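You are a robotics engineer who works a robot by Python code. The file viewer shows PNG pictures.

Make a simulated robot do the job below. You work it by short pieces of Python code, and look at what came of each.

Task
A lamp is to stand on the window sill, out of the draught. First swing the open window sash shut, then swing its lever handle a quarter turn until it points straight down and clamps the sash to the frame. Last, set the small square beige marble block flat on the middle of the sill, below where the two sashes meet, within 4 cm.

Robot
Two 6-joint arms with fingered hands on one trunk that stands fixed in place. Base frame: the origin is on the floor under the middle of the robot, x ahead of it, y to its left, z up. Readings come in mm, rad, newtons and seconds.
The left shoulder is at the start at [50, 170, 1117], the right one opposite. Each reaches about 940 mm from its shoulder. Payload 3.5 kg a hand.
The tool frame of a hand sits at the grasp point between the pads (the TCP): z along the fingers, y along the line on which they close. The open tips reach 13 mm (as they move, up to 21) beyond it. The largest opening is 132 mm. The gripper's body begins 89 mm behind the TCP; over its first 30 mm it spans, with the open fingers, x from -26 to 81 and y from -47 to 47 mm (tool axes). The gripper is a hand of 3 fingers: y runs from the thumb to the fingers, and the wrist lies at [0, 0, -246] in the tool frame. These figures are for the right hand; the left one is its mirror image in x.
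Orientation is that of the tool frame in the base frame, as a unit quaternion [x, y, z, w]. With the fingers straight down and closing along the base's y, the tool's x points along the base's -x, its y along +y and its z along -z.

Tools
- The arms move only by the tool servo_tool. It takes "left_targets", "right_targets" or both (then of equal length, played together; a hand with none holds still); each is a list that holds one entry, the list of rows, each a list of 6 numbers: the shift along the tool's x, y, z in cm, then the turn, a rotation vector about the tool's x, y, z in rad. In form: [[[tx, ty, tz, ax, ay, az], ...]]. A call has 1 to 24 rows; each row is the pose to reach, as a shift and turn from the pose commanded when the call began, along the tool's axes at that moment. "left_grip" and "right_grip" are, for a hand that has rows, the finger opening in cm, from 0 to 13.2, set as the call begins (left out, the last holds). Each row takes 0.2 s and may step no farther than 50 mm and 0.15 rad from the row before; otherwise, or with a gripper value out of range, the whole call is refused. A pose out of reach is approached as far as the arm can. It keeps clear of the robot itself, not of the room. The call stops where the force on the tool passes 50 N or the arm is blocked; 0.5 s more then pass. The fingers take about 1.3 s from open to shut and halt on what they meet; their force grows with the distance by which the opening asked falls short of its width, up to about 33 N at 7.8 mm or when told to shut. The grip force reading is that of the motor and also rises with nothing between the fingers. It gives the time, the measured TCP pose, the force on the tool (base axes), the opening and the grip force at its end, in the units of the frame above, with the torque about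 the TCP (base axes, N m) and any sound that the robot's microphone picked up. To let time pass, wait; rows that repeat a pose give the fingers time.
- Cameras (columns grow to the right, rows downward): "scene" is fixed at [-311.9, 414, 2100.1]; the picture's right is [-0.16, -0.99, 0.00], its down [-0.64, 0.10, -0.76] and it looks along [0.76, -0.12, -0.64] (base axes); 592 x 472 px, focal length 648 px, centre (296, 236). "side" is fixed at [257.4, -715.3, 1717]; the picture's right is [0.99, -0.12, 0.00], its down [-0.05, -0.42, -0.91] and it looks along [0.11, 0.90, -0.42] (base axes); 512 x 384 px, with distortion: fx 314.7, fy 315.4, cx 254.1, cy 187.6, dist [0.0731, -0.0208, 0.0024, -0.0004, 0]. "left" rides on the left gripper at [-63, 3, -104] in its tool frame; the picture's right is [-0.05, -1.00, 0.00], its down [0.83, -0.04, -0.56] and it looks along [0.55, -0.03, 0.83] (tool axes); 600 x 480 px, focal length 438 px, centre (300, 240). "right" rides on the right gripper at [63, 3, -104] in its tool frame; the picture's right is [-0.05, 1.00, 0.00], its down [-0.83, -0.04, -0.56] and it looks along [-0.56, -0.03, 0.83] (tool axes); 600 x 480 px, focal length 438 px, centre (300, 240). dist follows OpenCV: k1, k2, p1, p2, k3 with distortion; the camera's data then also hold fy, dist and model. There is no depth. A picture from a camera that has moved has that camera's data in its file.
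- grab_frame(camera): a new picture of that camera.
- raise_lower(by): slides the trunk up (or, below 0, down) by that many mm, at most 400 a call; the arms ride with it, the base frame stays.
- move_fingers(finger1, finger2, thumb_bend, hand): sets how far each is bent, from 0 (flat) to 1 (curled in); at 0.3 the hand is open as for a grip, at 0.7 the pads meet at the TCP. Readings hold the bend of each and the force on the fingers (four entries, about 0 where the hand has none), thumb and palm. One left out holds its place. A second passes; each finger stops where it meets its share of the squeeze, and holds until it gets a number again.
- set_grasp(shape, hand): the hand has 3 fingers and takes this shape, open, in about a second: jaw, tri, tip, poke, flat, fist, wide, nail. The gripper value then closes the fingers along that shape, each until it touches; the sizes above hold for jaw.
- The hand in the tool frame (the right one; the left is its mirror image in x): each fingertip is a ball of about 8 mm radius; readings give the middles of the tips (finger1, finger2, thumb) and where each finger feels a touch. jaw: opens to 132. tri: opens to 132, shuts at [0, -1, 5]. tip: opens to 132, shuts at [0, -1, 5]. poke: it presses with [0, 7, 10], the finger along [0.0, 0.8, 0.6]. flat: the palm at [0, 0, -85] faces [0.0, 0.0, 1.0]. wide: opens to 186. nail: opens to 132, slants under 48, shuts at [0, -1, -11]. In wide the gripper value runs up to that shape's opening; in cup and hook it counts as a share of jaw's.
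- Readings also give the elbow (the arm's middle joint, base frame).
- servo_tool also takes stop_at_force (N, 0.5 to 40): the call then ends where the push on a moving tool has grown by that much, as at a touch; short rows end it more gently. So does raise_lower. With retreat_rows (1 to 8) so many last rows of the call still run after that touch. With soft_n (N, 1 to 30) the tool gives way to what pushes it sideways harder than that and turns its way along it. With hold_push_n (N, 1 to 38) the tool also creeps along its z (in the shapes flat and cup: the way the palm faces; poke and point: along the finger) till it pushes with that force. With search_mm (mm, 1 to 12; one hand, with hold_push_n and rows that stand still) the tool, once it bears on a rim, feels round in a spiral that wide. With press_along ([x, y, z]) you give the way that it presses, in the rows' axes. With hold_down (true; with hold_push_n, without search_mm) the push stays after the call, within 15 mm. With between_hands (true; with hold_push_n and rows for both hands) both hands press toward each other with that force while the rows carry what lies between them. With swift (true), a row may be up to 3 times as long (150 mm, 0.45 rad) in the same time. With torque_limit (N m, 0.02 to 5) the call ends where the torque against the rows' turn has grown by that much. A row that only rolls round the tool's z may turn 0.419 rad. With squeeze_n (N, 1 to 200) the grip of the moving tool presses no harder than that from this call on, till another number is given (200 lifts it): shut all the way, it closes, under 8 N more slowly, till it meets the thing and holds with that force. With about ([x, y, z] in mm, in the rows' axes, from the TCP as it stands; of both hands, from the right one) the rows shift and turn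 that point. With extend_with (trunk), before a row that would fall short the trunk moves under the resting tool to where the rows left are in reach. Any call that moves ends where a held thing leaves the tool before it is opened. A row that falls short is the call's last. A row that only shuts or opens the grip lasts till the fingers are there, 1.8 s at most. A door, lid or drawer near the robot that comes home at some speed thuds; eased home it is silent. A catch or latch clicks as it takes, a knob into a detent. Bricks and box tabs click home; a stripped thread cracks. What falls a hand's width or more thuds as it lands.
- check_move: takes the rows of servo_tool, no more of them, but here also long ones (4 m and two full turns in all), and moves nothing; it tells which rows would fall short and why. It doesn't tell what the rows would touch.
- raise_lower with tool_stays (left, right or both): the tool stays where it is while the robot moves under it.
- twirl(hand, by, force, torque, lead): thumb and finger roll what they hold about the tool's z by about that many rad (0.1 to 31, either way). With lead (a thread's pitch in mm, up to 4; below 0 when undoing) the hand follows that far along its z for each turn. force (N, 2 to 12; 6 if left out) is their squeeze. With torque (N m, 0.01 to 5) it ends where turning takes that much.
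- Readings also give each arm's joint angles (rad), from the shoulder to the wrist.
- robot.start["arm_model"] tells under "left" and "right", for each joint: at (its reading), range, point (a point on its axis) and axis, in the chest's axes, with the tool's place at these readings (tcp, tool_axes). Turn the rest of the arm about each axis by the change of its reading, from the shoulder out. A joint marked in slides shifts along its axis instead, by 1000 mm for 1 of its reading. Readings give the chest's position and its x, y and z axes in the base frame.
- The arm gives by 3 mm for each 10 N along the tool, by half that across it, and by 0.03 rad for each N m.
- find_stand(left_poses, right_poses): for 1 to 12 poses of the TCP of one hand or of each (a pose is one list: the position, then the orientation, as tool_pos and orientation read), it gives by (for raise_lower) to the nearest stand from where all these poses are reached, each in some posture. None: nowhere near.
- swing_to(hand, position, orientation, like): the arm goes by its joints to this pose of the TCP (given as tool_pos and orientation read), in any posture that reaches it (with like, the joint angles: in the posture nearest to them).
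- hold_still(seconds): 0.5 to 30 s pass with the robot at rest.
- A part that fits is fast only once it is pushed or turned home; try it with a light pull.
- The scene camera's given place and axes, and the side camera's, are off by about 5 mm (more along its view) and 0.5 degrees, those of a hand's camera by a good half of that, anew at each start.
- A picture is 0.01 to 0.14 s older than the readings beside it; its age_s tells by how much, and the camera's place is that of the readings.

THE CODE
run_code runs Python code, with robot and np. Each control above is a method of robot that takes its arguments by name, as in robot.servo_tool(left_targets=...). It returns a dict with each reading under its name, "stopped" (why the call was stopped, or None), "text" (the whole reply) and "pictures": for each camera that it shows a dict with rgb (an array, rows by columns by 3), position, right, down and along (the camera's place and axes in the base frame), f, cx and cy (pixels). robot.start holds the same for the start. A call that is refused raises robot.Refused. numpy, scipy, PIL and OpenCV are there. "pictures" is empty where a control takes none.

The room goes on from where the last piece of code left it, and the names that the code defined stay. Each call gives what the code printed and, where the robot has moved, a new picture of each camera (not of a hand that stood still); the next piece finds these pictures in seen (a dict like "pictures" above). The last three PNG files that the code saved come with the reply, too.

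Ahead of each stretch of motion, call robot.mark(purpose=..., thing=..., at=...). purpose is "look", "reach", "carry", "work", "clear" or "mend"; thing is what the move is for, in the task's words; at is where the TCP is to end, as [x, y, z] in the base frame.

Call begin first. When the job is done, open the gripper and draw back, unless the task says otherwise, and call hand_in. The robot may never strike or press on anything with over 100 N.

Request:
begin()

```text
The code runs in /workdir/runs/start0.
time: 0.0
left_tool_pos: [563.7, 169.9, 1114.0]
left_orientation: [0.0, 1.0, 0.0, 0.002]
left_wrist_force: [-0.7, 0.4, -0.5]
left_moment: [-0.02, 0.0, -0.03]
left_width: 132.1
left_grasp_force: 0.1
left_shape: jaw
left_bend: [0.3, 0.3, 0.3]
left_finger forces: [0.0, 0.1, 0.1, 0.1, 0.0, 0.0]
left_fingertips: [[-12.3, 74.0, 5.3], [12.0, 74.0, 4.6], [-0.6, -75.6, 4.3]]
left_joint angles: [0.0, 2.016, 0.0, 0.145, -0.002, -2.011, 1.571]
left_elbow: [469.6, 168.9, 1318.1]
right_tool_pos: [562.3, -169.2, 1077.8]
right_orientation: [-0.001, 1.0, 0.0, -0.001]
right_wrist_force: [0.4, -0.2, 0.0]
right_moment: [-0.01, -0.01, -0.02]
right_width: 131.6
right_grasp_force: 0.0
right_shape: jaw
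right_bend: [0.3, 0.3, 0.3]
right_finger forces: [0.0, 0.0, 0.0, 0.0, 0.0, 0.0]
right_fingertips: [[12.2, 73.4, 4.9], [-12.3, 74.3, 5.1], [-0.4, -75.1, 4.4]]
right_joint angles: [0.0, 1.96, 0.0, 0.133, 0.0, -1.96, -1.571]
right_elbow: [471.1, -171.0, 1287.5]
trunk travel left (down, up): [-602.0, 108.0]
chest position: [1.5, -1.2, 1117.1]
chest axes: [[1.0, 0.0, -0.0009], [0.0, 1.0, 0.0], [0.0009, 0.0, 1.0]]
at 0 s; pictures: scene, right, left, side
```

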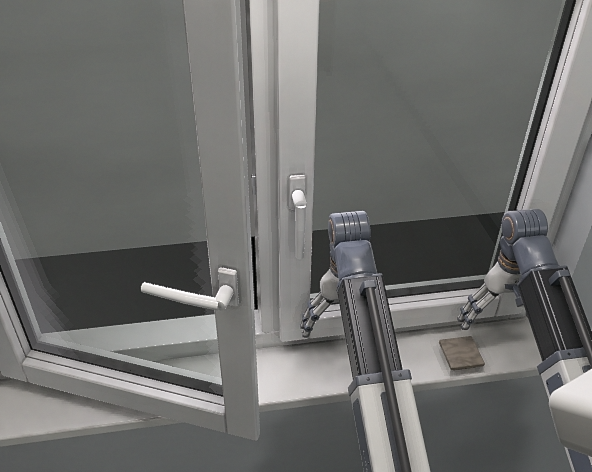

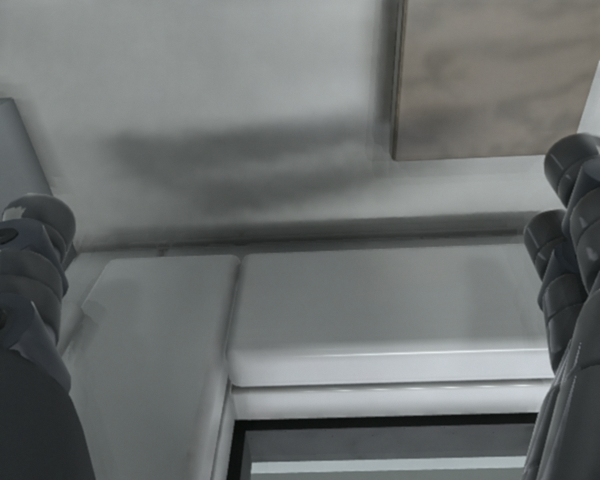

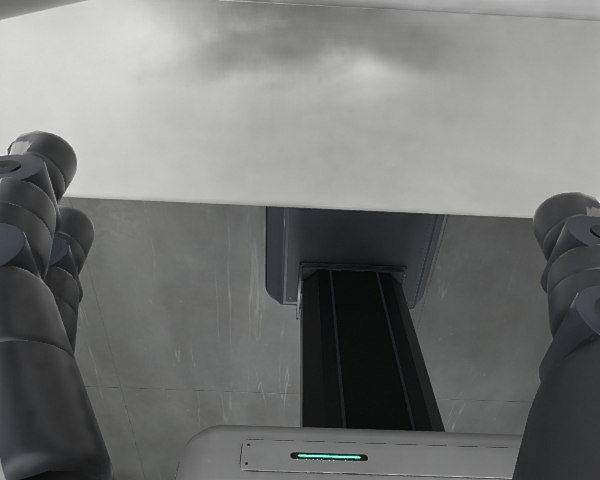

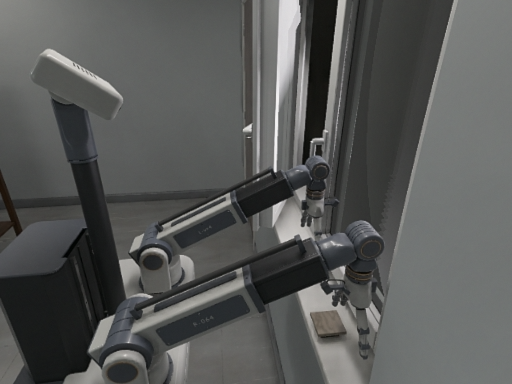

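```python
import cv2, json
from PIL import Image
S=robot.start
for k,v in S.items():
    if k not in('pictures','text'): print(k,v)
for k,p in S['pictures'].items():
    print(k,{a:b for a,b in p.items() if a!='rgb'})
def save(img,name,box=None,s=2):
    im=Image.fromarray(img)
    if box: im=im.crop(box)
    im=im.resize((im.width*s,im.height*s),Image.BICUBIC); im.save(name)
save(S['pictures']['scene']['rgb'],'a.png',s=2)
save(S['pictures']['side']['rgb'],'b.png',s=3)
```

```text
stopped None
time 0.0
left_tool_pos [563.7, 169.9, 1114.0]
left_orientation [0.0, 1.0, 0.0, 0.002]
left_wrist_force [-0.7, 0.4, -0.5]
left_moment [-0.02, 0.0, -0.03]
left_width 132.1
left_grasp_force 0.1
left_shape jaw
left_bend [0.3, 0.3, 0.3]
left_finger forces [0.0, 0.1, 0.1, 0.1, 0.0, 0.0]
left_fingertips [[-12.3, 74.0, 5.3], [12.0, 74.0, 4.6], [-0.6, -75.6, 4.3]]
left_joint angles [0.0, 2.016, 0.0, 0.145, -0.002, -2.011, 1.571]
left_elbow [469.6, 168.9, 1318.1]
right_tool_pos [562.3, -169.2, 1077.8]
right_orientation [-0.001, 1.0, 0.0, -0.001]
right_wrist_force [0.4, -0.2, 0.0]
right_moment [-0.01, -0.01, -0.02]
right_width 131.6
right_grasp_force 0.0
right_shape jaw
right_bend [0.3, 0.3, 0.3]
right_finger forces [0.0, 0.0, 0.0, 0.0, 0.0, 0.0]
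right_fingertips [[12.2, 73.4, 4.9], [-12.3, 74.3, 5.1], [-0.4, -75.1, 4.4]]
right_joint angles [0.0, 1.96, 0.0, 0.133, 0.0, -1.96, -1.571]
right_elbow [471.1, -171.0, 1287.5]
trunk travel left (down, up) [-602.0, 108.0]
chest position [1.5, -1.2, 1117.1]
chest axes [[1.0, 0.0, -0.0009], [0.0, 1.0, 0.0], [0.0009, 0.0, 1.0]]
arm_model {'left': {'at': [-0.00052, 2.01638, 0.0, 0.14573, -0.00087, -2.0101, 1.57115], 'range': [[-1.8675, 1.8675], [0.66323, 2.40855], [0.0, 0.0], [0.0, 0.27925], [-2.86234, 2.86234], [-2.00713, 2.00713], [-3.00197, 3.00197]], 'point': [[49.1, 170.0, -129.2], [48.9, 170.0, 0.8], [319.5, 169.9, 130.3], [469.0, 169.8, 201.9], [469.0, 169.8, 201.9], [559.2, 169.8, 245.1], [559.7, 169.8, 180.1]], 'axis': [[-0.0009, 0.0, 1.0], [-0.0004, -1.0, 0.0], [0.0, 0.0, 0.0], [0.902, -0.0004, 0.4318], [-0.902, 0.0004, -0.4318], [-0.0001, -1.0, -0.0008], [-0.0072, -0.0008, 1.0]], 'slides': [False, False, False, True, False, False, False], 'tcp': [561.0, 170.0, -1.3], 'tool_axes': [[-1.0, -0.0003, -0.0072], [-0.0003, 1.0, 0.0008], [0.0072, 0.0008, -1.0]]}, 'right': {'at': [0.0, 1.95948, 0.0, 0.1323, 0.0, -1.95948, -1.5708], 'range': [[-1.8675, 1.8675], [0.66323, 2.40855], [0.0, 0.0], [0.0, 0.27925], [-2.86234, 2.86234], [-2.00713, 2.00713], [-3.00197, 3.00197]], 'point': [[49.1, -170.0, -129.2], [48.9, -170.0, 0.8], [326.5, -170.0, 114.8], [467.3, -170.0, 172.6], [467.3, -170.0, 172.6], [559.8, -170.0, 210.6], [559.9, -170.0, 145.6]], 'axis': [[0.0009, 0.0, -1.0], [0.0, -1.0, 0.0], [0.0, 0.0, 0.0], [0.925, 0.0, 0.3799], [0.925, 0.0, 0.3799], [0.0, -1.0, 0.0], [0.0009, 0.0, -1.0]], 'slides': [False, False, False, True, False, False, False], 'tcp': [560.0, -170.0, -35.8], 'tool_axes': [[-1.0, 0.0001, -0.0009], [0.0001, 1.0, 0.0], [0.0009, 0.0, -1.0]]}}
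scene {'position': array([-311.9,  414. , 2100.1]), 'right': array([-0.1558, -0.9878,  0.    ]), 'down': array([-0.6366,  0.1004, -0.7646]), 'along': array([ 0.7553, -0.1192, -0.6445]), 'f': 648.4, 'cx': 296.0, 'cy': 236.0, 'age_s': 0.071}
right {'position': array([ 498.5, -165.3, 1183.5]), 'right': array([ 0.053 ,  0.9985, -0.    ]), 'down': array([ 0.831 , -0.0441,  0.5545]), 'along': array([ 0.5537, -0.0294, -0.8322]), 'f': 437.8, 'cx': 300.0, 'cy': 240.0, 'age_s': 0.038}
left {'position': array([ 625.6,  171.9, 1218.1]), 'right': array([ 0.0522, -0.9986, -0.0014]), 'down': array([-0.834 , -0.0444,  0.5499]), 'along': array([-0.5493, -0.0275, -0.8352]), 'f': 437.8, 'cx': 300.0, 'cy': 240.0, 'age_s': 0.046}
side {'position': array([ 257.4, -715.3, 1717. ]), 'right': array([ 0.9927, -0.1207,  0.    ]), 'down': array([-0.0506, -0.4164, -0.9077]), 'along': array([ 0.1096,  0.9011, -0.4195]), 'f': 314.7, 'cx': 254.1, 'cy': 187.6, 'fy': 315.4, 'dist': array([ 0.0731, -0.0208,  0.0024, -0.0004,  0.    ]), 'model': 'radial', 'age_s': 0.064}
at 0 s; pictures: a.png, b.png
```

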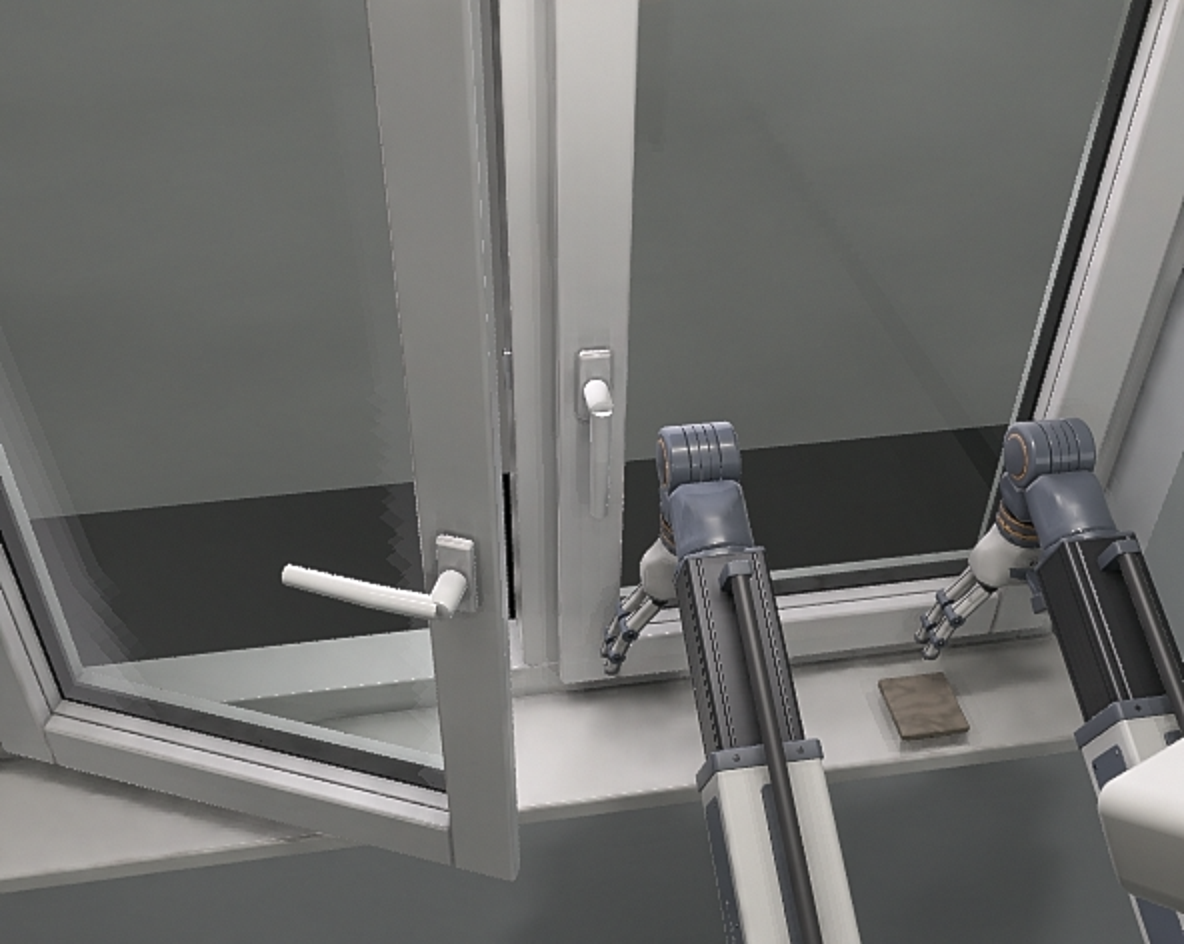

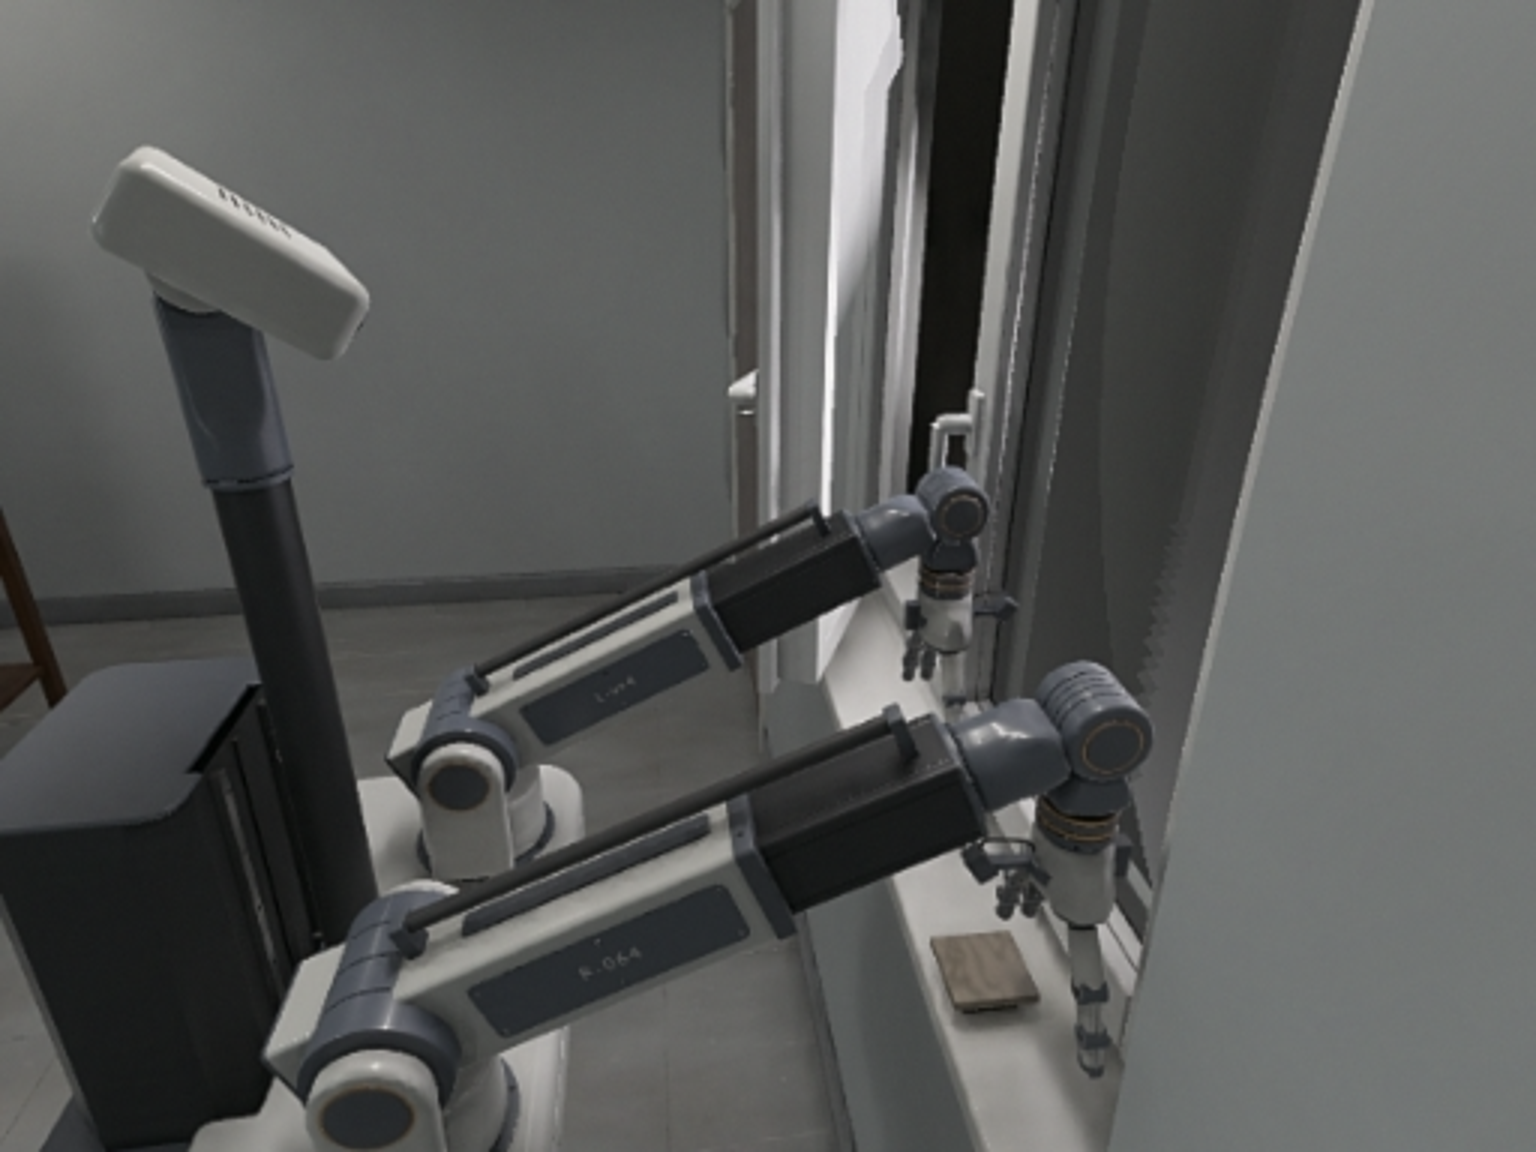

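```python
def ray(p,u,v):
    if 'dist' in p:
        K=np.array([[p['f'],0,p['cx']],[0,p.get('fy',p['f']),p['cy']],[0,0,1]])
        x,y=cv2.undistortPoints(np.array([[[u,v]]],float),K,np.array(p['dist'],float))[0,0]
    else:
        x=(u-p['cx'])/p['f']; y=(v-p['cy'])/p['f']
    d=np.array(p['along'])+x*np.array(p['right'])+y*np.array(p['down'])
    return np.array(p['position'],float), d/np.linalg.norm(d)
def proj(p,X):
    d=np.array(X,float)-p['position']
    z=d@p['along']; x=d@p['right']/z; y=d@p['down']/z
    if 'dist' in p:
        k1,k2,p1,p2,k3=p['dist']; r2=x*x+y*y; s=1+k1*r2+k2*r2*r2+k3*r2**3
        x,y=x*s+2*p1*x*y+p2*(r2+2*x*x), y*s+p1*(r2+2*y*y)+2*p2*x*y
    return np.array([p['cx']+p['f']*x,p['cy']+p.get('fy',p['f'])*y])
def tri(*obs):
    A=np.zeros((3,3));b=np.zeros(3);rs=[]
    for p,u,v in obs:
        o,d=ray(p,u,v);M=np.eye(3)-np.outer(d,d);A+=M;b+=M@o;rs.append((o,M))
    X=np.linalg.solve(A,b)
    return X.round(1),[round(float(np.linalg.norm(M@(X-o))),1) for o,M in rs]
def onp(p,u,v,ax,val):
    o,d=ray(p,u,v); return (o+d*(val-o[ax])/d[ax]).round(1)
def zoom(img,box,s,name,step=10,pts=[],gain=1):
    from PIL import ImageDraw
    im=Image.fromarray(np.clip(img.astype(float)*gain,0,255).astype(np.uint8)).crop(box); im=im.resize((im.width*s,im.height*s),Image.BICUBIC)
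    d=ImageDraw.Draw(im)
    for u in range((box[0]//step+1)*step,box[2],step):
        x=(u-box[0]+.5)*s; d.line([(x,0),(x,8)],fill='yellow'); d.text((x+2,8),str(u),fill='yellow')
    for v in range((box[1]//step+1)*step,box[3],step):
        y=(v-box[1]+.5)*s; d.line([(0,y),(8,y)],fill='yellow'); d.text((10,y-5),str(v),fill='yellow')
    for (u,v) in pts:
        x=(u-box[0]+.5)*s;y=(v-box[1]+.5)*s; d.ellipse([x-3,y-3,x+3,y+3],outline='red')
    im.save(name)
P0=S['pictures']
zoom(P0['scene']['rgb'],(125,160,345,360),5,'a.png')
zoom(P0['side']['rgb'],(230,110,350,240),8,'b.png')
zoom(P0['side']['rgb'],(290,270,390,370),9,'c.png')
```

```text
at 0 s; pictures: a.png, b.png, c.png
```

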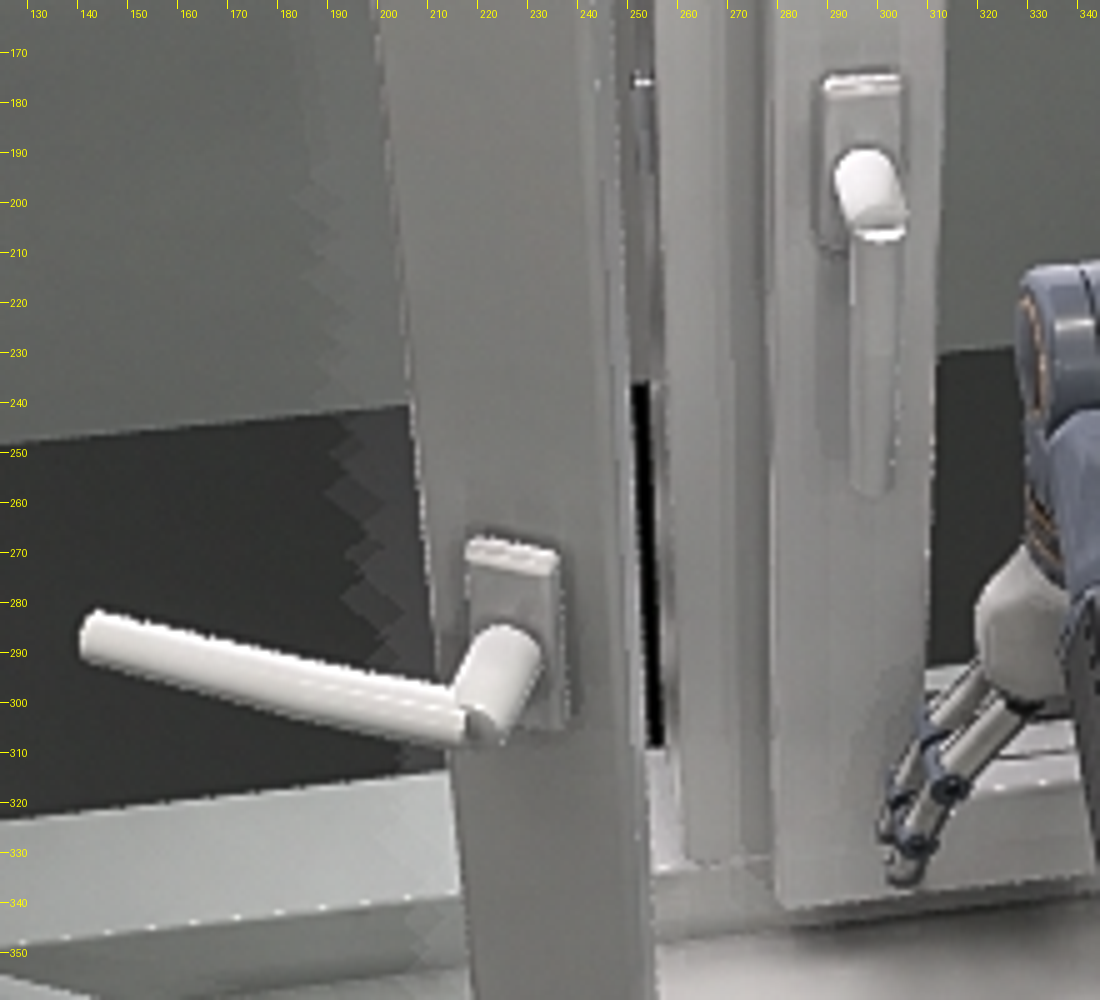

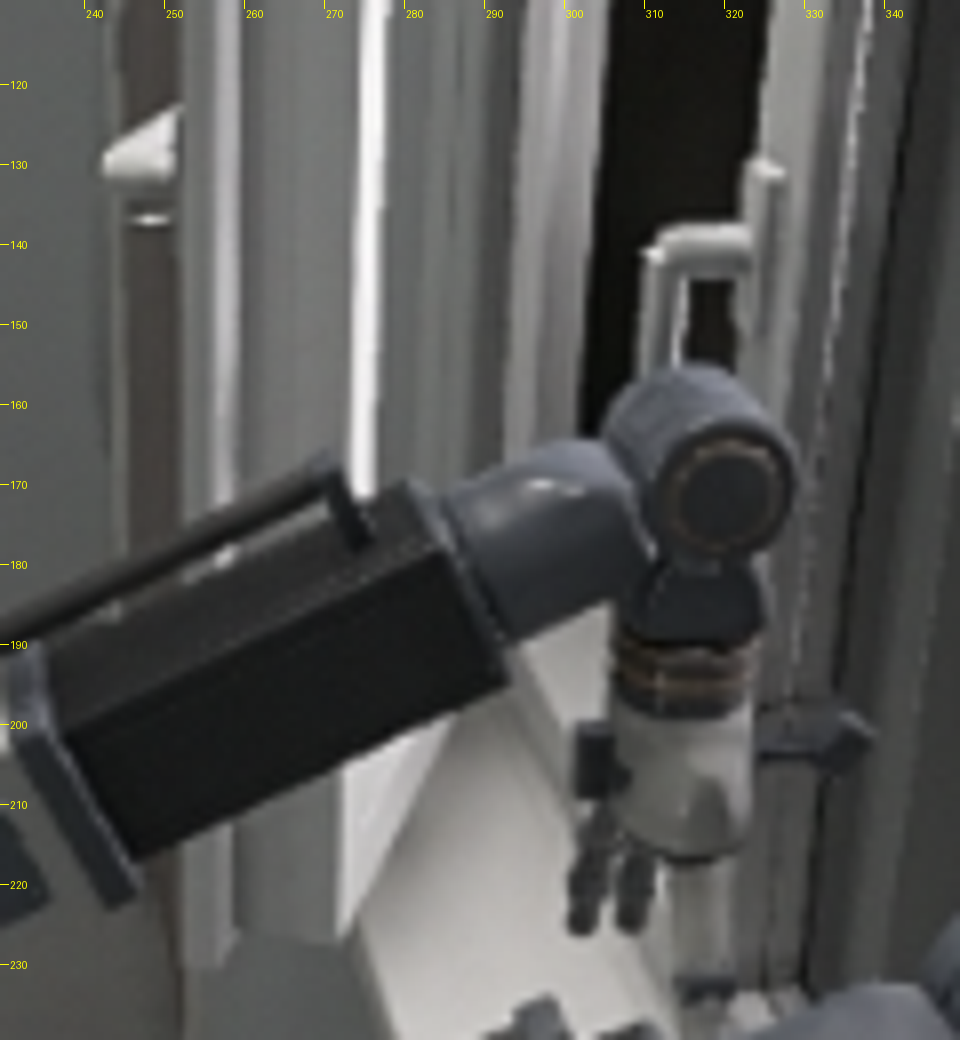

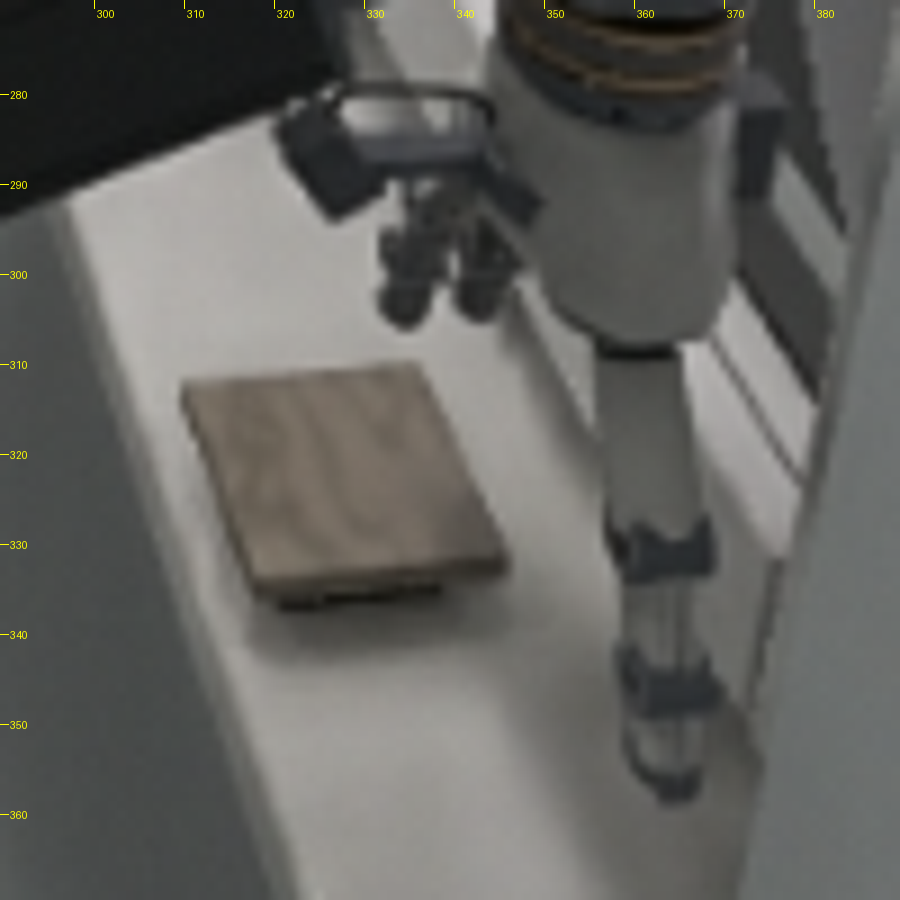

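```python
zoom(P0['scene']['rgb'],(420,290,540,400),8,'d.png')
zoom(P0['scene']['rgb'],(0,290,330,472),4,'e.png',step=20,gain=1.3)
zoom(P0['right']['rgb'],(0,0,600,480),2,'f.png',step=50,gain=1.3)
```

```text
at 0 s; pictures: d.png, e.png, f.png
```

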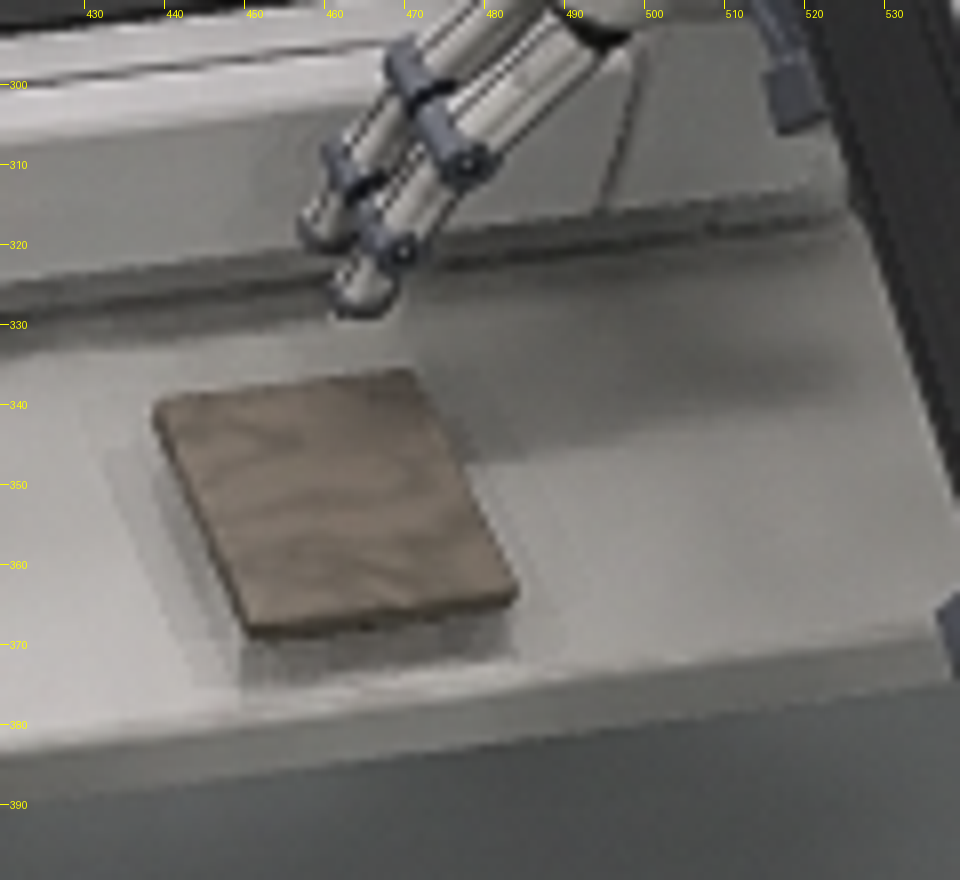

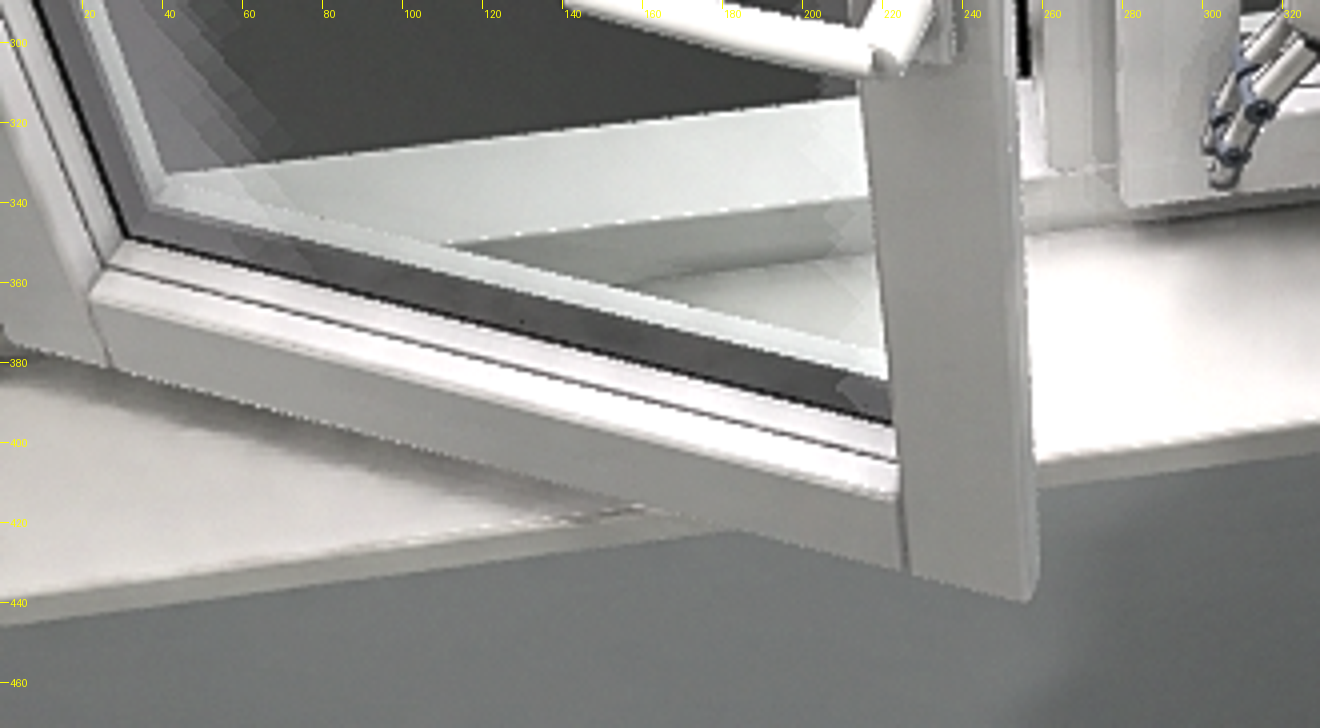

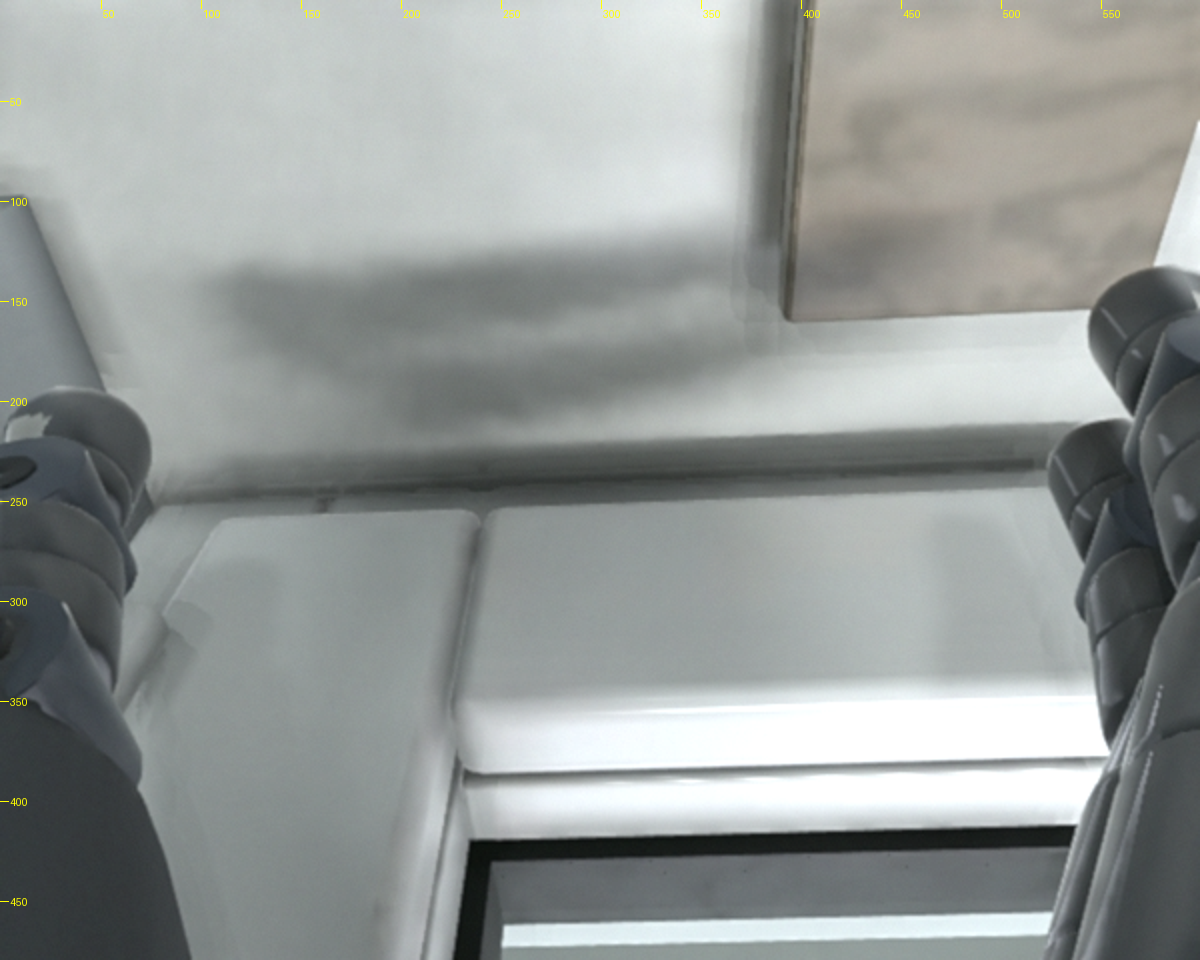

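```python
sc,sd,rc,lc=P0['scene'],P0['side'],P0['right'],P0['left']
print('block far-left',tri((sc,439,340),(sd,336,310)), tri((sc,439,340),(sd,336,310),(rc,572,154)))
print('block far-right',tri((sc,471.5,336),(sd,346.5,331.5)),tri((sc,471.5,336),(sd,346.5,331.5),(rc,395,160)), tri((sd,346.5,331.5),(rc,395,160)))
print('block near-right',tri((sc,484.8,363),(sd,318,334)))
print('block near-left',tri((sc,451,368),(sd,310,312.3)))
print('right handle elbow',tri((sc,300.5,206.5),(sd,311.5,141.5)))
print('right plate top',tri((sc,297.5,176.5),(sd,325.5,131)))
print('left handle elbow',tri((sc,221,304),(sd,244,130)))
print('sash bottom corner',tri((sc,257,440),(sd,253,231)))
# check with fingertips
from scipy.spatial.transform import Rotation as R
for h in('left','right'):
    Rm=R.from_quat(S[h+'_orientation']).as_matrix()
    for t in S[h+'_fingertips']:
        X=np.array(S[h+'_tool_pos'])+Rm@t
        print(h,X.round(),proj(sc,X).round(1),proj(sd,X).round(1))
```

```text
block far-left (array([579.8, -47.5, 997. ]), [1.5, 1.5]) (array([580.6, -47.4, 997.2]), [2.3, 0.8, 1.6])
block far-right (array([ 580.3, -122.8,  997.4]), [2.2, 2.2]) (array([ 580.7, -124.2,  997.1]), [2.4, 2.7, 2.1]) (array([ 578.3, -127.9, 1005. ]), [0.7, 0.7])
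block near-right (array([ 501.5, -122.9,  998.6]), [1.4, 1.4])
block near-left (array([501.5, -47.7, 996.9]), [1.7, 1.7])
right handle elbow (array([ 568. ,  267.4, 1416.2]), [0.8, 0.8])
right plate top (array([ 611.3,  265.8, 1449.8]), [1.3, 1.3])
left handle elbow (array([ 355.6,  419.7, 1420.6]), [3.6, 3.6])
sash bottom corner (array([ 384.8,  379.6, 1010.4]), [1.6, 1.6])
left [ 576.  244. 1109.] [310.5 321.6] [309.  225.1]
left [ 552.  244. 1109.] [312.6 330.3] [302.5 225.3]
left [ 564.   94. 1110.] [382.9 317.1] [318.5 249.6]
right [ 550.  -96. 1073.] [470.3 323.6] [334.1 303.8]
right [ 574.  -95. 1073.] [465.8 315.3] [342.8 302.9]
right [ 563. -244. 1073.] [533.9 311. ] [363.4 353.7]
at 0 s; pictures: none, as the robot has not moved
```

```python
def tips(r,h):
    Rm=R.from_quat(r[h+'_orientation']).as_matrix()
    return [np.array(r[h+'_tool_pos'])+Rm@t for t in r[h+'_fingertips']]
T=tips(S,'left')+tips(S,'right')
zoom(sc['rgb'],(290,300,330,345),16,'a1.png',step=5,pts=[proj(sc,X)-.5 for X in T],gain=1.2)
zoom(sc['rgb'],(448,295,488,340),16,'a2.png',step=5,pts=[proj(sc,X)-.5 for X in T],gain=1.2)
def hcat(names,out):
    ims=[Image.open(n) for n in names]; W=sum(i.width for i in ims);H=max(i.height for i in ims)
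    o=Image.new('RGB',(W,H));x=0
    for i in ims:o.paste(i,(x,0));x+=i.width
    o.save(out)
zoom(sd['rgb'],(292,205,322,235),16,'b1.png',step=5,pts=[proj(sd,X)-.5 for X in T],gain=1.6)
zoom(sd['rgb'],(324,285,354,315),16,'b2.png',step=5,pts=[proj(sd,X)-.5 for X in T],gain=1.6)
zoom(sd['rgb'],(348,335,378,365),16,'b3.png',step=5,pts=[proj(sd,X)-.5 for X in T],gain=1.6)
hcat(['a1.png','a2.png'],'a.png');hcat(['b1.png','b2.png','b3.png'],'b.png')
zoom(lc['rgb'],(0,0,600,480),2,'c.png',step=50,pts=[proj(lc,X)-.5 for X in T[:3]],gain=1.0)
```

```text
at 0 s; pictures: a.png, b.png, c.png
```

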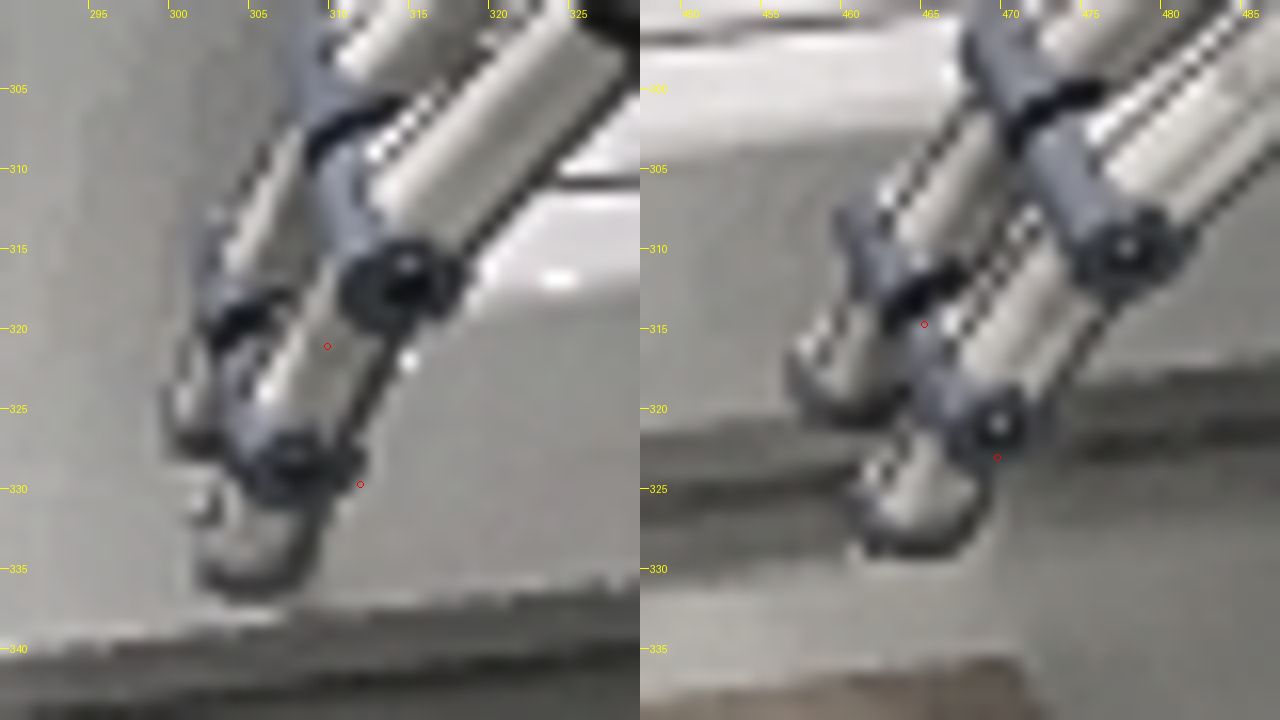

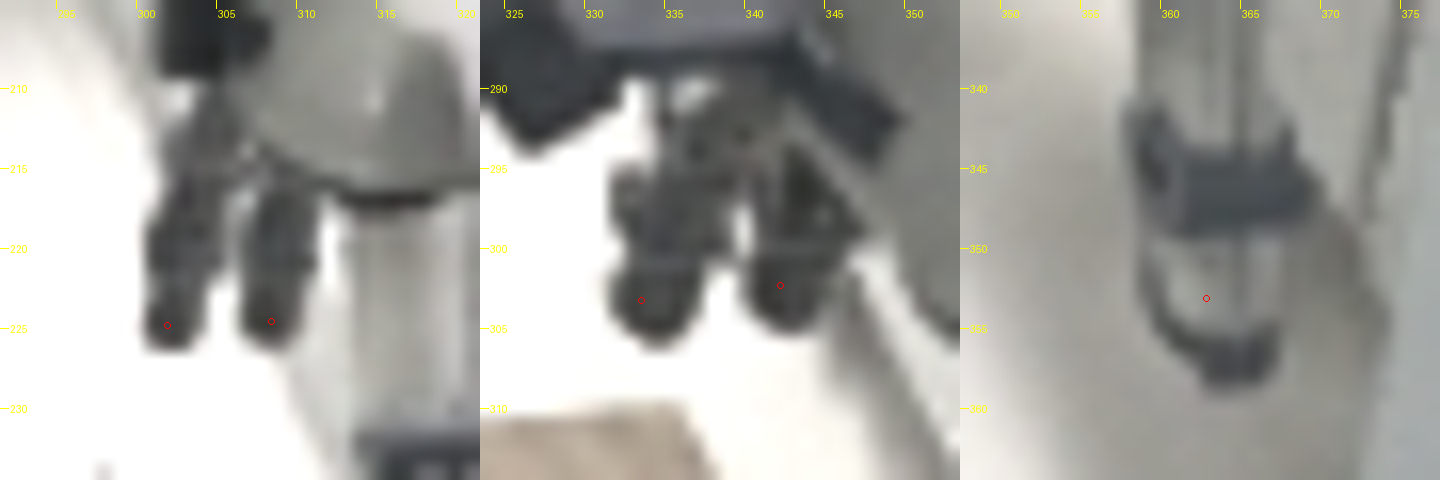

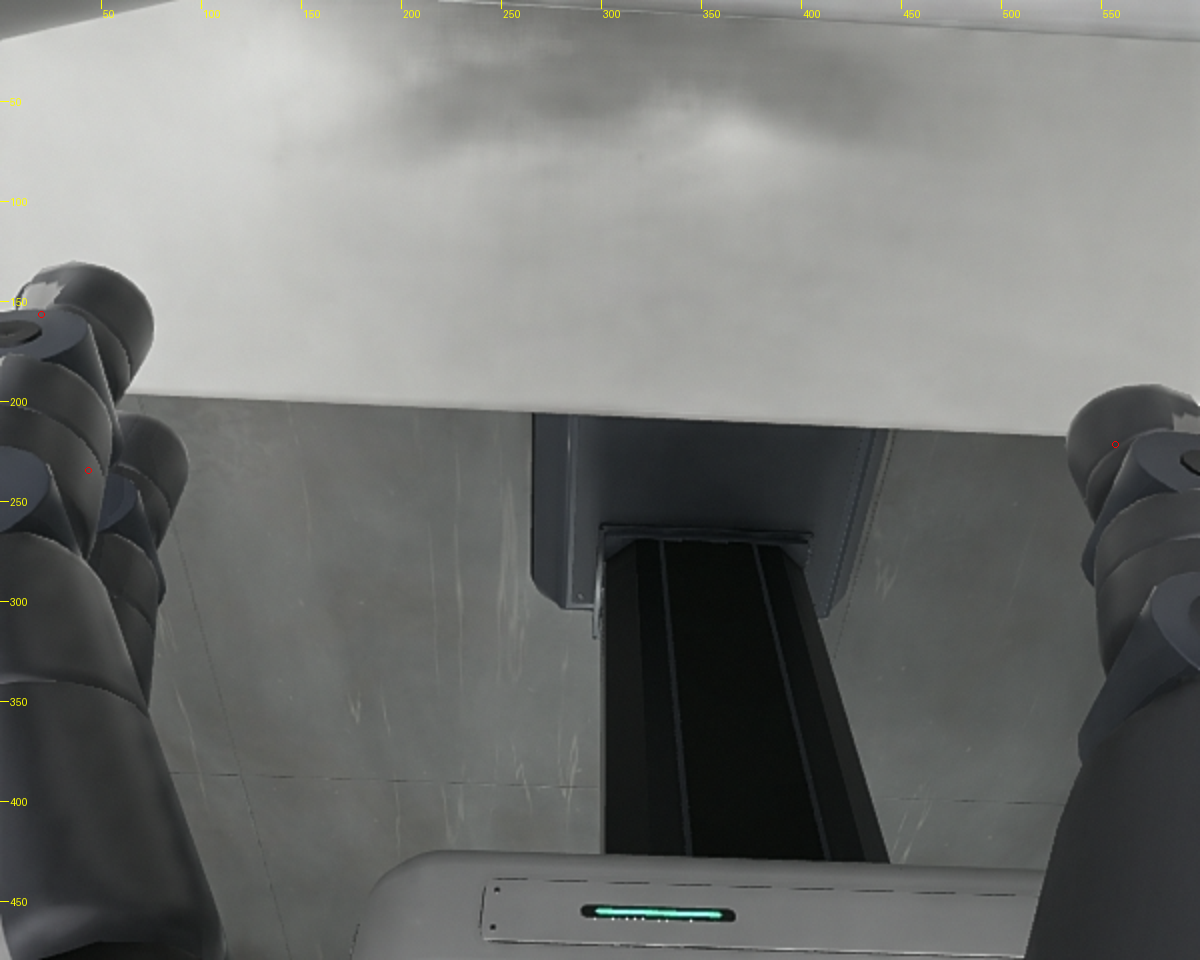

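```python
from scipy.optimize import least_squares
def corr(p,d):
    q=dict(p); Rm=R.from_rotvec(d[3:6]).as_matrix()
    q['position']=p['position']+d[:3]
    for k in('right','down','along'): q[k]=Rm@p[k]
    return q
known=[('sc',T[0],(303.2,324.7)),('sc',T[1],(305.5,333.2)),('sc',T[3],(464.8,325.6)),('sc',T[4],(460.4,317.5)),
 ('sd',T[0],(308.4,224.3)),('sd',T[1],(302.4,224.6)),('sd',T[3],(334.5,303.4)),('sd',T[4],(342.8,302.6)),('sd',T[5],(363.6,354.5))]
free={'bFL':[('sc',439,340),('sd',336,310)],'bFR':[('sc',471.3,335.7),('sd',346,331),('rc',395,160)],
 'bNR':[('sc',484.6,362.8),('sd',318,333.6)],'bNL':[('sc',450.8,367.6),('sd',310,312)],
 'rh':[('sc',300.5,206.5),('sd',311.3,141.3)],'rp':[('sc',297.5,176.5),('sd',325,130.8)],'sb':[('sc',256.8,440),('sd',252.8,230.5)]}
cams={'sc':sc,'sd':sd,'rc':rc}
names=list(free)
X0=np.array([tri(*[(cams[c],u+.5,v+.5) for c,u,v in free[n]])[0] for n in names])
def res(x):
    C={c:corr(cams[c],x[6*i:6*i+6]) for i,c in enumerate(cams)}
    r=[]
    for i,c in enumerate(cams):
        s=(5,.0087) if c!='rc' else (3,.005)
        r+=list(x[6*i:6*i+3]/s[0])+list(x[6*i+3:6*i+6]/s[1])
    for c,X,uv in known: r+=list((proj(C[c],X)-.5-uv)/.7)
    Xs=x[18:].reshape(-1,3)
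    for n,X in zip(names,Xs):
        for c,u,v in free[n]: r+=list((proj(C[c],X)-.5-(u,v))/.7)
    return np.array(r)
sol=least_squares(res,np.r_[np.zeros(18),X0.ravel()],x_scale=np.r_[np.tile([5,5,5,.01,.01,.01],3),np.ones(X0.size)*5])
D={c:sol.x[6*i:6*i+6] for i,c in enumerate(cams)}
print({c:d.round(4) for c,d in D.items()},sol.cost)
for n,X in zip(names,sol.x[18:].reshape(-1,3)):print(n,X.round(1))
SC=corr(sc,D['sc']);SD=corr(sd,D['sd']);RC=corr(rc,D['rc'])
zb=sol.x[18:].reshape(-1,3)[-1][2]
for nm,uv in dict(rs_bl=(281,341),rs_br=(521,313),rs_joint=(495,316),ls_corner=(256.8,440),ls_j1=(226.5,432),ls_j2=(27,381.5),ls_end=(1,375)).items():
    print(nm,onp(SC,uv[0]+.5,uv[1]+.5,2,zb))
print('rs joint',tri((SC,495.5,316.5),(RC,241,256)))
for z in (1410,1415,1420):
    print(z,[onp(SC,u+.5,v+.5,2,z) for u,v in((143,287),(218,303),(220.5,304),(226,291))])
for z in (975,980,985,990):
    print('sill edge',z,[onp(SC,u,v,2,z) for u,v in((0,439),(260,405),(420,384),(530,369.5))],[onp(SD,u,v,2,z) for u,v in((298,292),(325,370))],[onp(lc,u,v,2,z) for u,v in((70,197),(530,217))])
```

```text
{'sc': array([ 4.6086e+00, -5.6704e+00, -6.0516e+00, -3.8000e-03, -4.7000e-03,
       -5.3000e-03]), 'sd': array([ 4.7460e-01,  2.7030e+00,  1.4324e+00, -1.4000e-03,  3.6000e-03,
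       -7.0000e-04]), 'rc': array([-8.2490e-01, -1.8442e+00, -7.5180e-01, -1.0000e-03,  6.0000e-04,
       -3.0000e-04])} 6.067426229998695
bFL [ 574.9  -57.8 1007.9]
bFR [ 574.2 -131.  1010.3]
bNR [ 497.4 -131.3 1010.4]
bNL [ 498.   -57.2 1008.3]
rh [ 565.4  255.2 1419.7]
rp [ 607.5  253.6 1453.1]
sb [ 383.5  366.  1020.1]
rs_bl [ 616.2  286.1 1020.1]
rs_br [ 612.1 -262.5 1020.1]
rs_joint [ 612.6 -200.7 1020.1]
ls_corner [ 383.3  365.9 1020.1]
ls_j1 [ 409.6  420.6 1020.1]
ls_j2 [ 591.6  811.4 1020.1]
ls_end [ 617.1  866.5 1020.1]
rs joint (array([ 612.6, -200.5, 1020.5]), [0.2, 0.2])
1410 [array([ 418.7,  519.9, 1410. ]), array([ 367.5,  411. , 1410. ]), array([ 364.9,  407.6, 1410. ]), array([ 390.5,  397.5, 1410. ])]
1415 [array([ 413.4,  519.1, 1415. ]), array([ 362.6,  411. , 1415. ]), array([ 360. ,  407.6, 1415. ]), array([ 385.4,  397.6, 1415. ])]
1420 [array([ 408.1,  518.2, 1420. ]), array([ 357.6,  411. , 1420. ]), array([ 355. ,  407.6, 1420. ]), array([ 380.3,  397.6, 1420. ])]
sill edge 975 [array([495.7, 860.5, 975. ]), array([493.5, 349.1, 975. ]), array([492.2,   8.4, 975. ]), array([ 491.5, -238.6,  975. ])] [array([493.9,  60.4, 975. ]), array([ 494.2, -203.1,  975. ])] [array([490.2, 309.1, 975. ]), array([491.2,  17.4, 975. ])]
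sill edge 980 [array([492.2, 858.5, 980. ]), array([490. , 349.3, 980. ]), array([488.7,  10.2, 980. ]), array([ 487.9, -235.7,  980. ])] [array([492.3,  55.2, 980. ]), array([ 492.6, -206.5,  980. ])] [array([493. , 306.3, 980. ]), array([494. ,  20.5, 980. ])]
sill edge 985 [array([488.6, 856.5, 985. ]), array([486.4, 349.6, 985. ]), array([485.1,  12. , 985. ]), array([ 484.3, -232.8,  985. ])] [array([490.7,  50. , 985. ]), array([ 491. , -209.9,  985. ])] [array([495.8, 303.5, 985. ]), array([496.7,  23.7, 985. ])]
sill edge 990 [array([485. , 854.4, 990. ]), array([482.8, 349.8, 990. ]), array([481.5,  13.8, 990. ]), array([ 480.8, -229.9,  990. ])] [array([489.2,  44.8, 990. ]), array([ 489.4, -213.3,  990. ])] [array([498.6, 300.6, 990. ]), array([499.5,  26.9, 990. ])]
at 0 s; pictures: none, as the robot has not moved
```

```python
def Rx(a):return R.from_rotvec([a,0,0]).as_matrix()
def Ry(a):return R.from_rotvec([0,a,0]).as_matrix()
def Rz(a):return R.from_rotvec([0,0,a]).as_matrix()
H2T=np.array([[0,0,1],[0,1,0],[-1,0,0.]])
def shoulder(h,cz=1117.5): return np.array([50.4,169 if h=='left' else -171,cz])
# generic q=(yaw,pitch,L,q4,q5,q6) in the left arm's signs
def fk(q,h='left',cz=1117.5):
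    A=Rz(q[0])@Ry(-(q[1]-np.pi/2)); W=shoulder(h,cz)+A[:,0]*q[2]
    Rt=A@Rx(-q[3])@Ry(-q[4])@H2T@Rz(-(q[5]-np.pi/2))
    return W+246.5*Rt[:,2],Rt,W
def ik(p,Rt,h='left',cz=1117.5):
    W=np.array(p)-246.5*Rt[:,2]; d=W-shoulder(h,cz); L=np.linalg.norm(d)
    q0=np.arctan2(d[1],d[0]); q1=np.arcsin(d[2]/L)+np.pi/2
    A=Rz(q0)@Ry(-(q1-np.pi/2)); v=A.T@Rt[:,2]
    q5=-np.arccos(np.clip(v[0],-1,1)); q4=np.arctan2(-v[1],-v[2])
    M=(A@Rx(-q4)@Ry(-q5)@H2T).T@Rt
    q6=np.pi/2-np.arctan2(M[1,0],M[0,0]); q6=(q6+np.pi)%(2*np.pi)-np.pi
    return np.array([q0,q1,L,q4,q5,q6])
def pose(r,h): return np.array(r[h+'_tool_pos']),R.from_quat(r[h+'_orientation']).as_matrix()
p0,R0=pose(S,'left'); print(ik(p0,R0).round(3))
HINGE=np.array([614.,868.]); ZH=1417
def sashframe(th):
    n=np.array([np.cos(th),-np.sin(th),0]); u=np.array([np.sin(th),np.cos(th),0]); return n,u   # n into sash, u toward hinge
def lever_pose(th,phi,r=70,back=0):
    n,u=sashframe(th); piv=np.r_[HINGE,ZH]-520*u-46*n
    l=np.cos(phi)*u+np.sin(phi)*np.array([0,0,-1.])
    return piv+r*l-back*n, np.c_[l,np.cross(n,l),n]
for th,phi in((25,0),(12,0),(0,0),(0,45),(0,90)):
    p,Rt=lever_pose(np.radians(th),np.radians(phi))
    print(th,phi,p.round(),'A',ik(p,Rt).round(2),'B',ik(p,Rt@Rz(np.pi)).round(2))
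print(lever_pose(np.radians(25),0,0)[0],lever_pose(np.radians(25),0,122)[0])
print('head', tri((SC,552,402),(SD,121,101)))
```

```text
[ 2.00000e-03  2.01400e+00  5.67022e+02  0.00000e+00 -2.01000e+00
  1.56900e+00]
25 0 [ 382.  480. 1417.] A [  1.32   2.18 522.95   1.68  -1.72  -0.95] B [  1.32   2.18 522.95   1.68  -1.72   2.19]
12 0 [ 475.  437. 1417.] A [  1.05   2.25 475.08   1.37  -1.33  -0.86] B [  1.05   2.25 475.08   1.37  -1.33   2.28]
0 0 [ 568.  418. 1417.] A [  0.74   2.25 474.55   0.97  -0.96  -0.69] B [  0.74   2.25 474.55   0.97  -0.96   2.45]
0 45 [ 568.  397. 1368.] A [ 7.0000e-01  2.1800e+00  4.3383e+02  9.7000e-01 -9.0000e-01  4.0000e-02] B [  0.7    2.18 433.83   0.97  -0.9   -3.1 ]
0 90 [ 568.  348. 1347.] A [  0.58   2.19 397.75   0.85  -0.82   0.91] B [  0.58   2.19 397.75   0.85  -0.82  -2.23]
[ 352.54834569  416.16039078 1417.        ] [ 404.10777362  526.7299408  1417.        ]
head (array([  27.3,  108.5, 1581. ]), [7.2, 7.2])
at 0 s; pictures: none, as the robot has not moved
```

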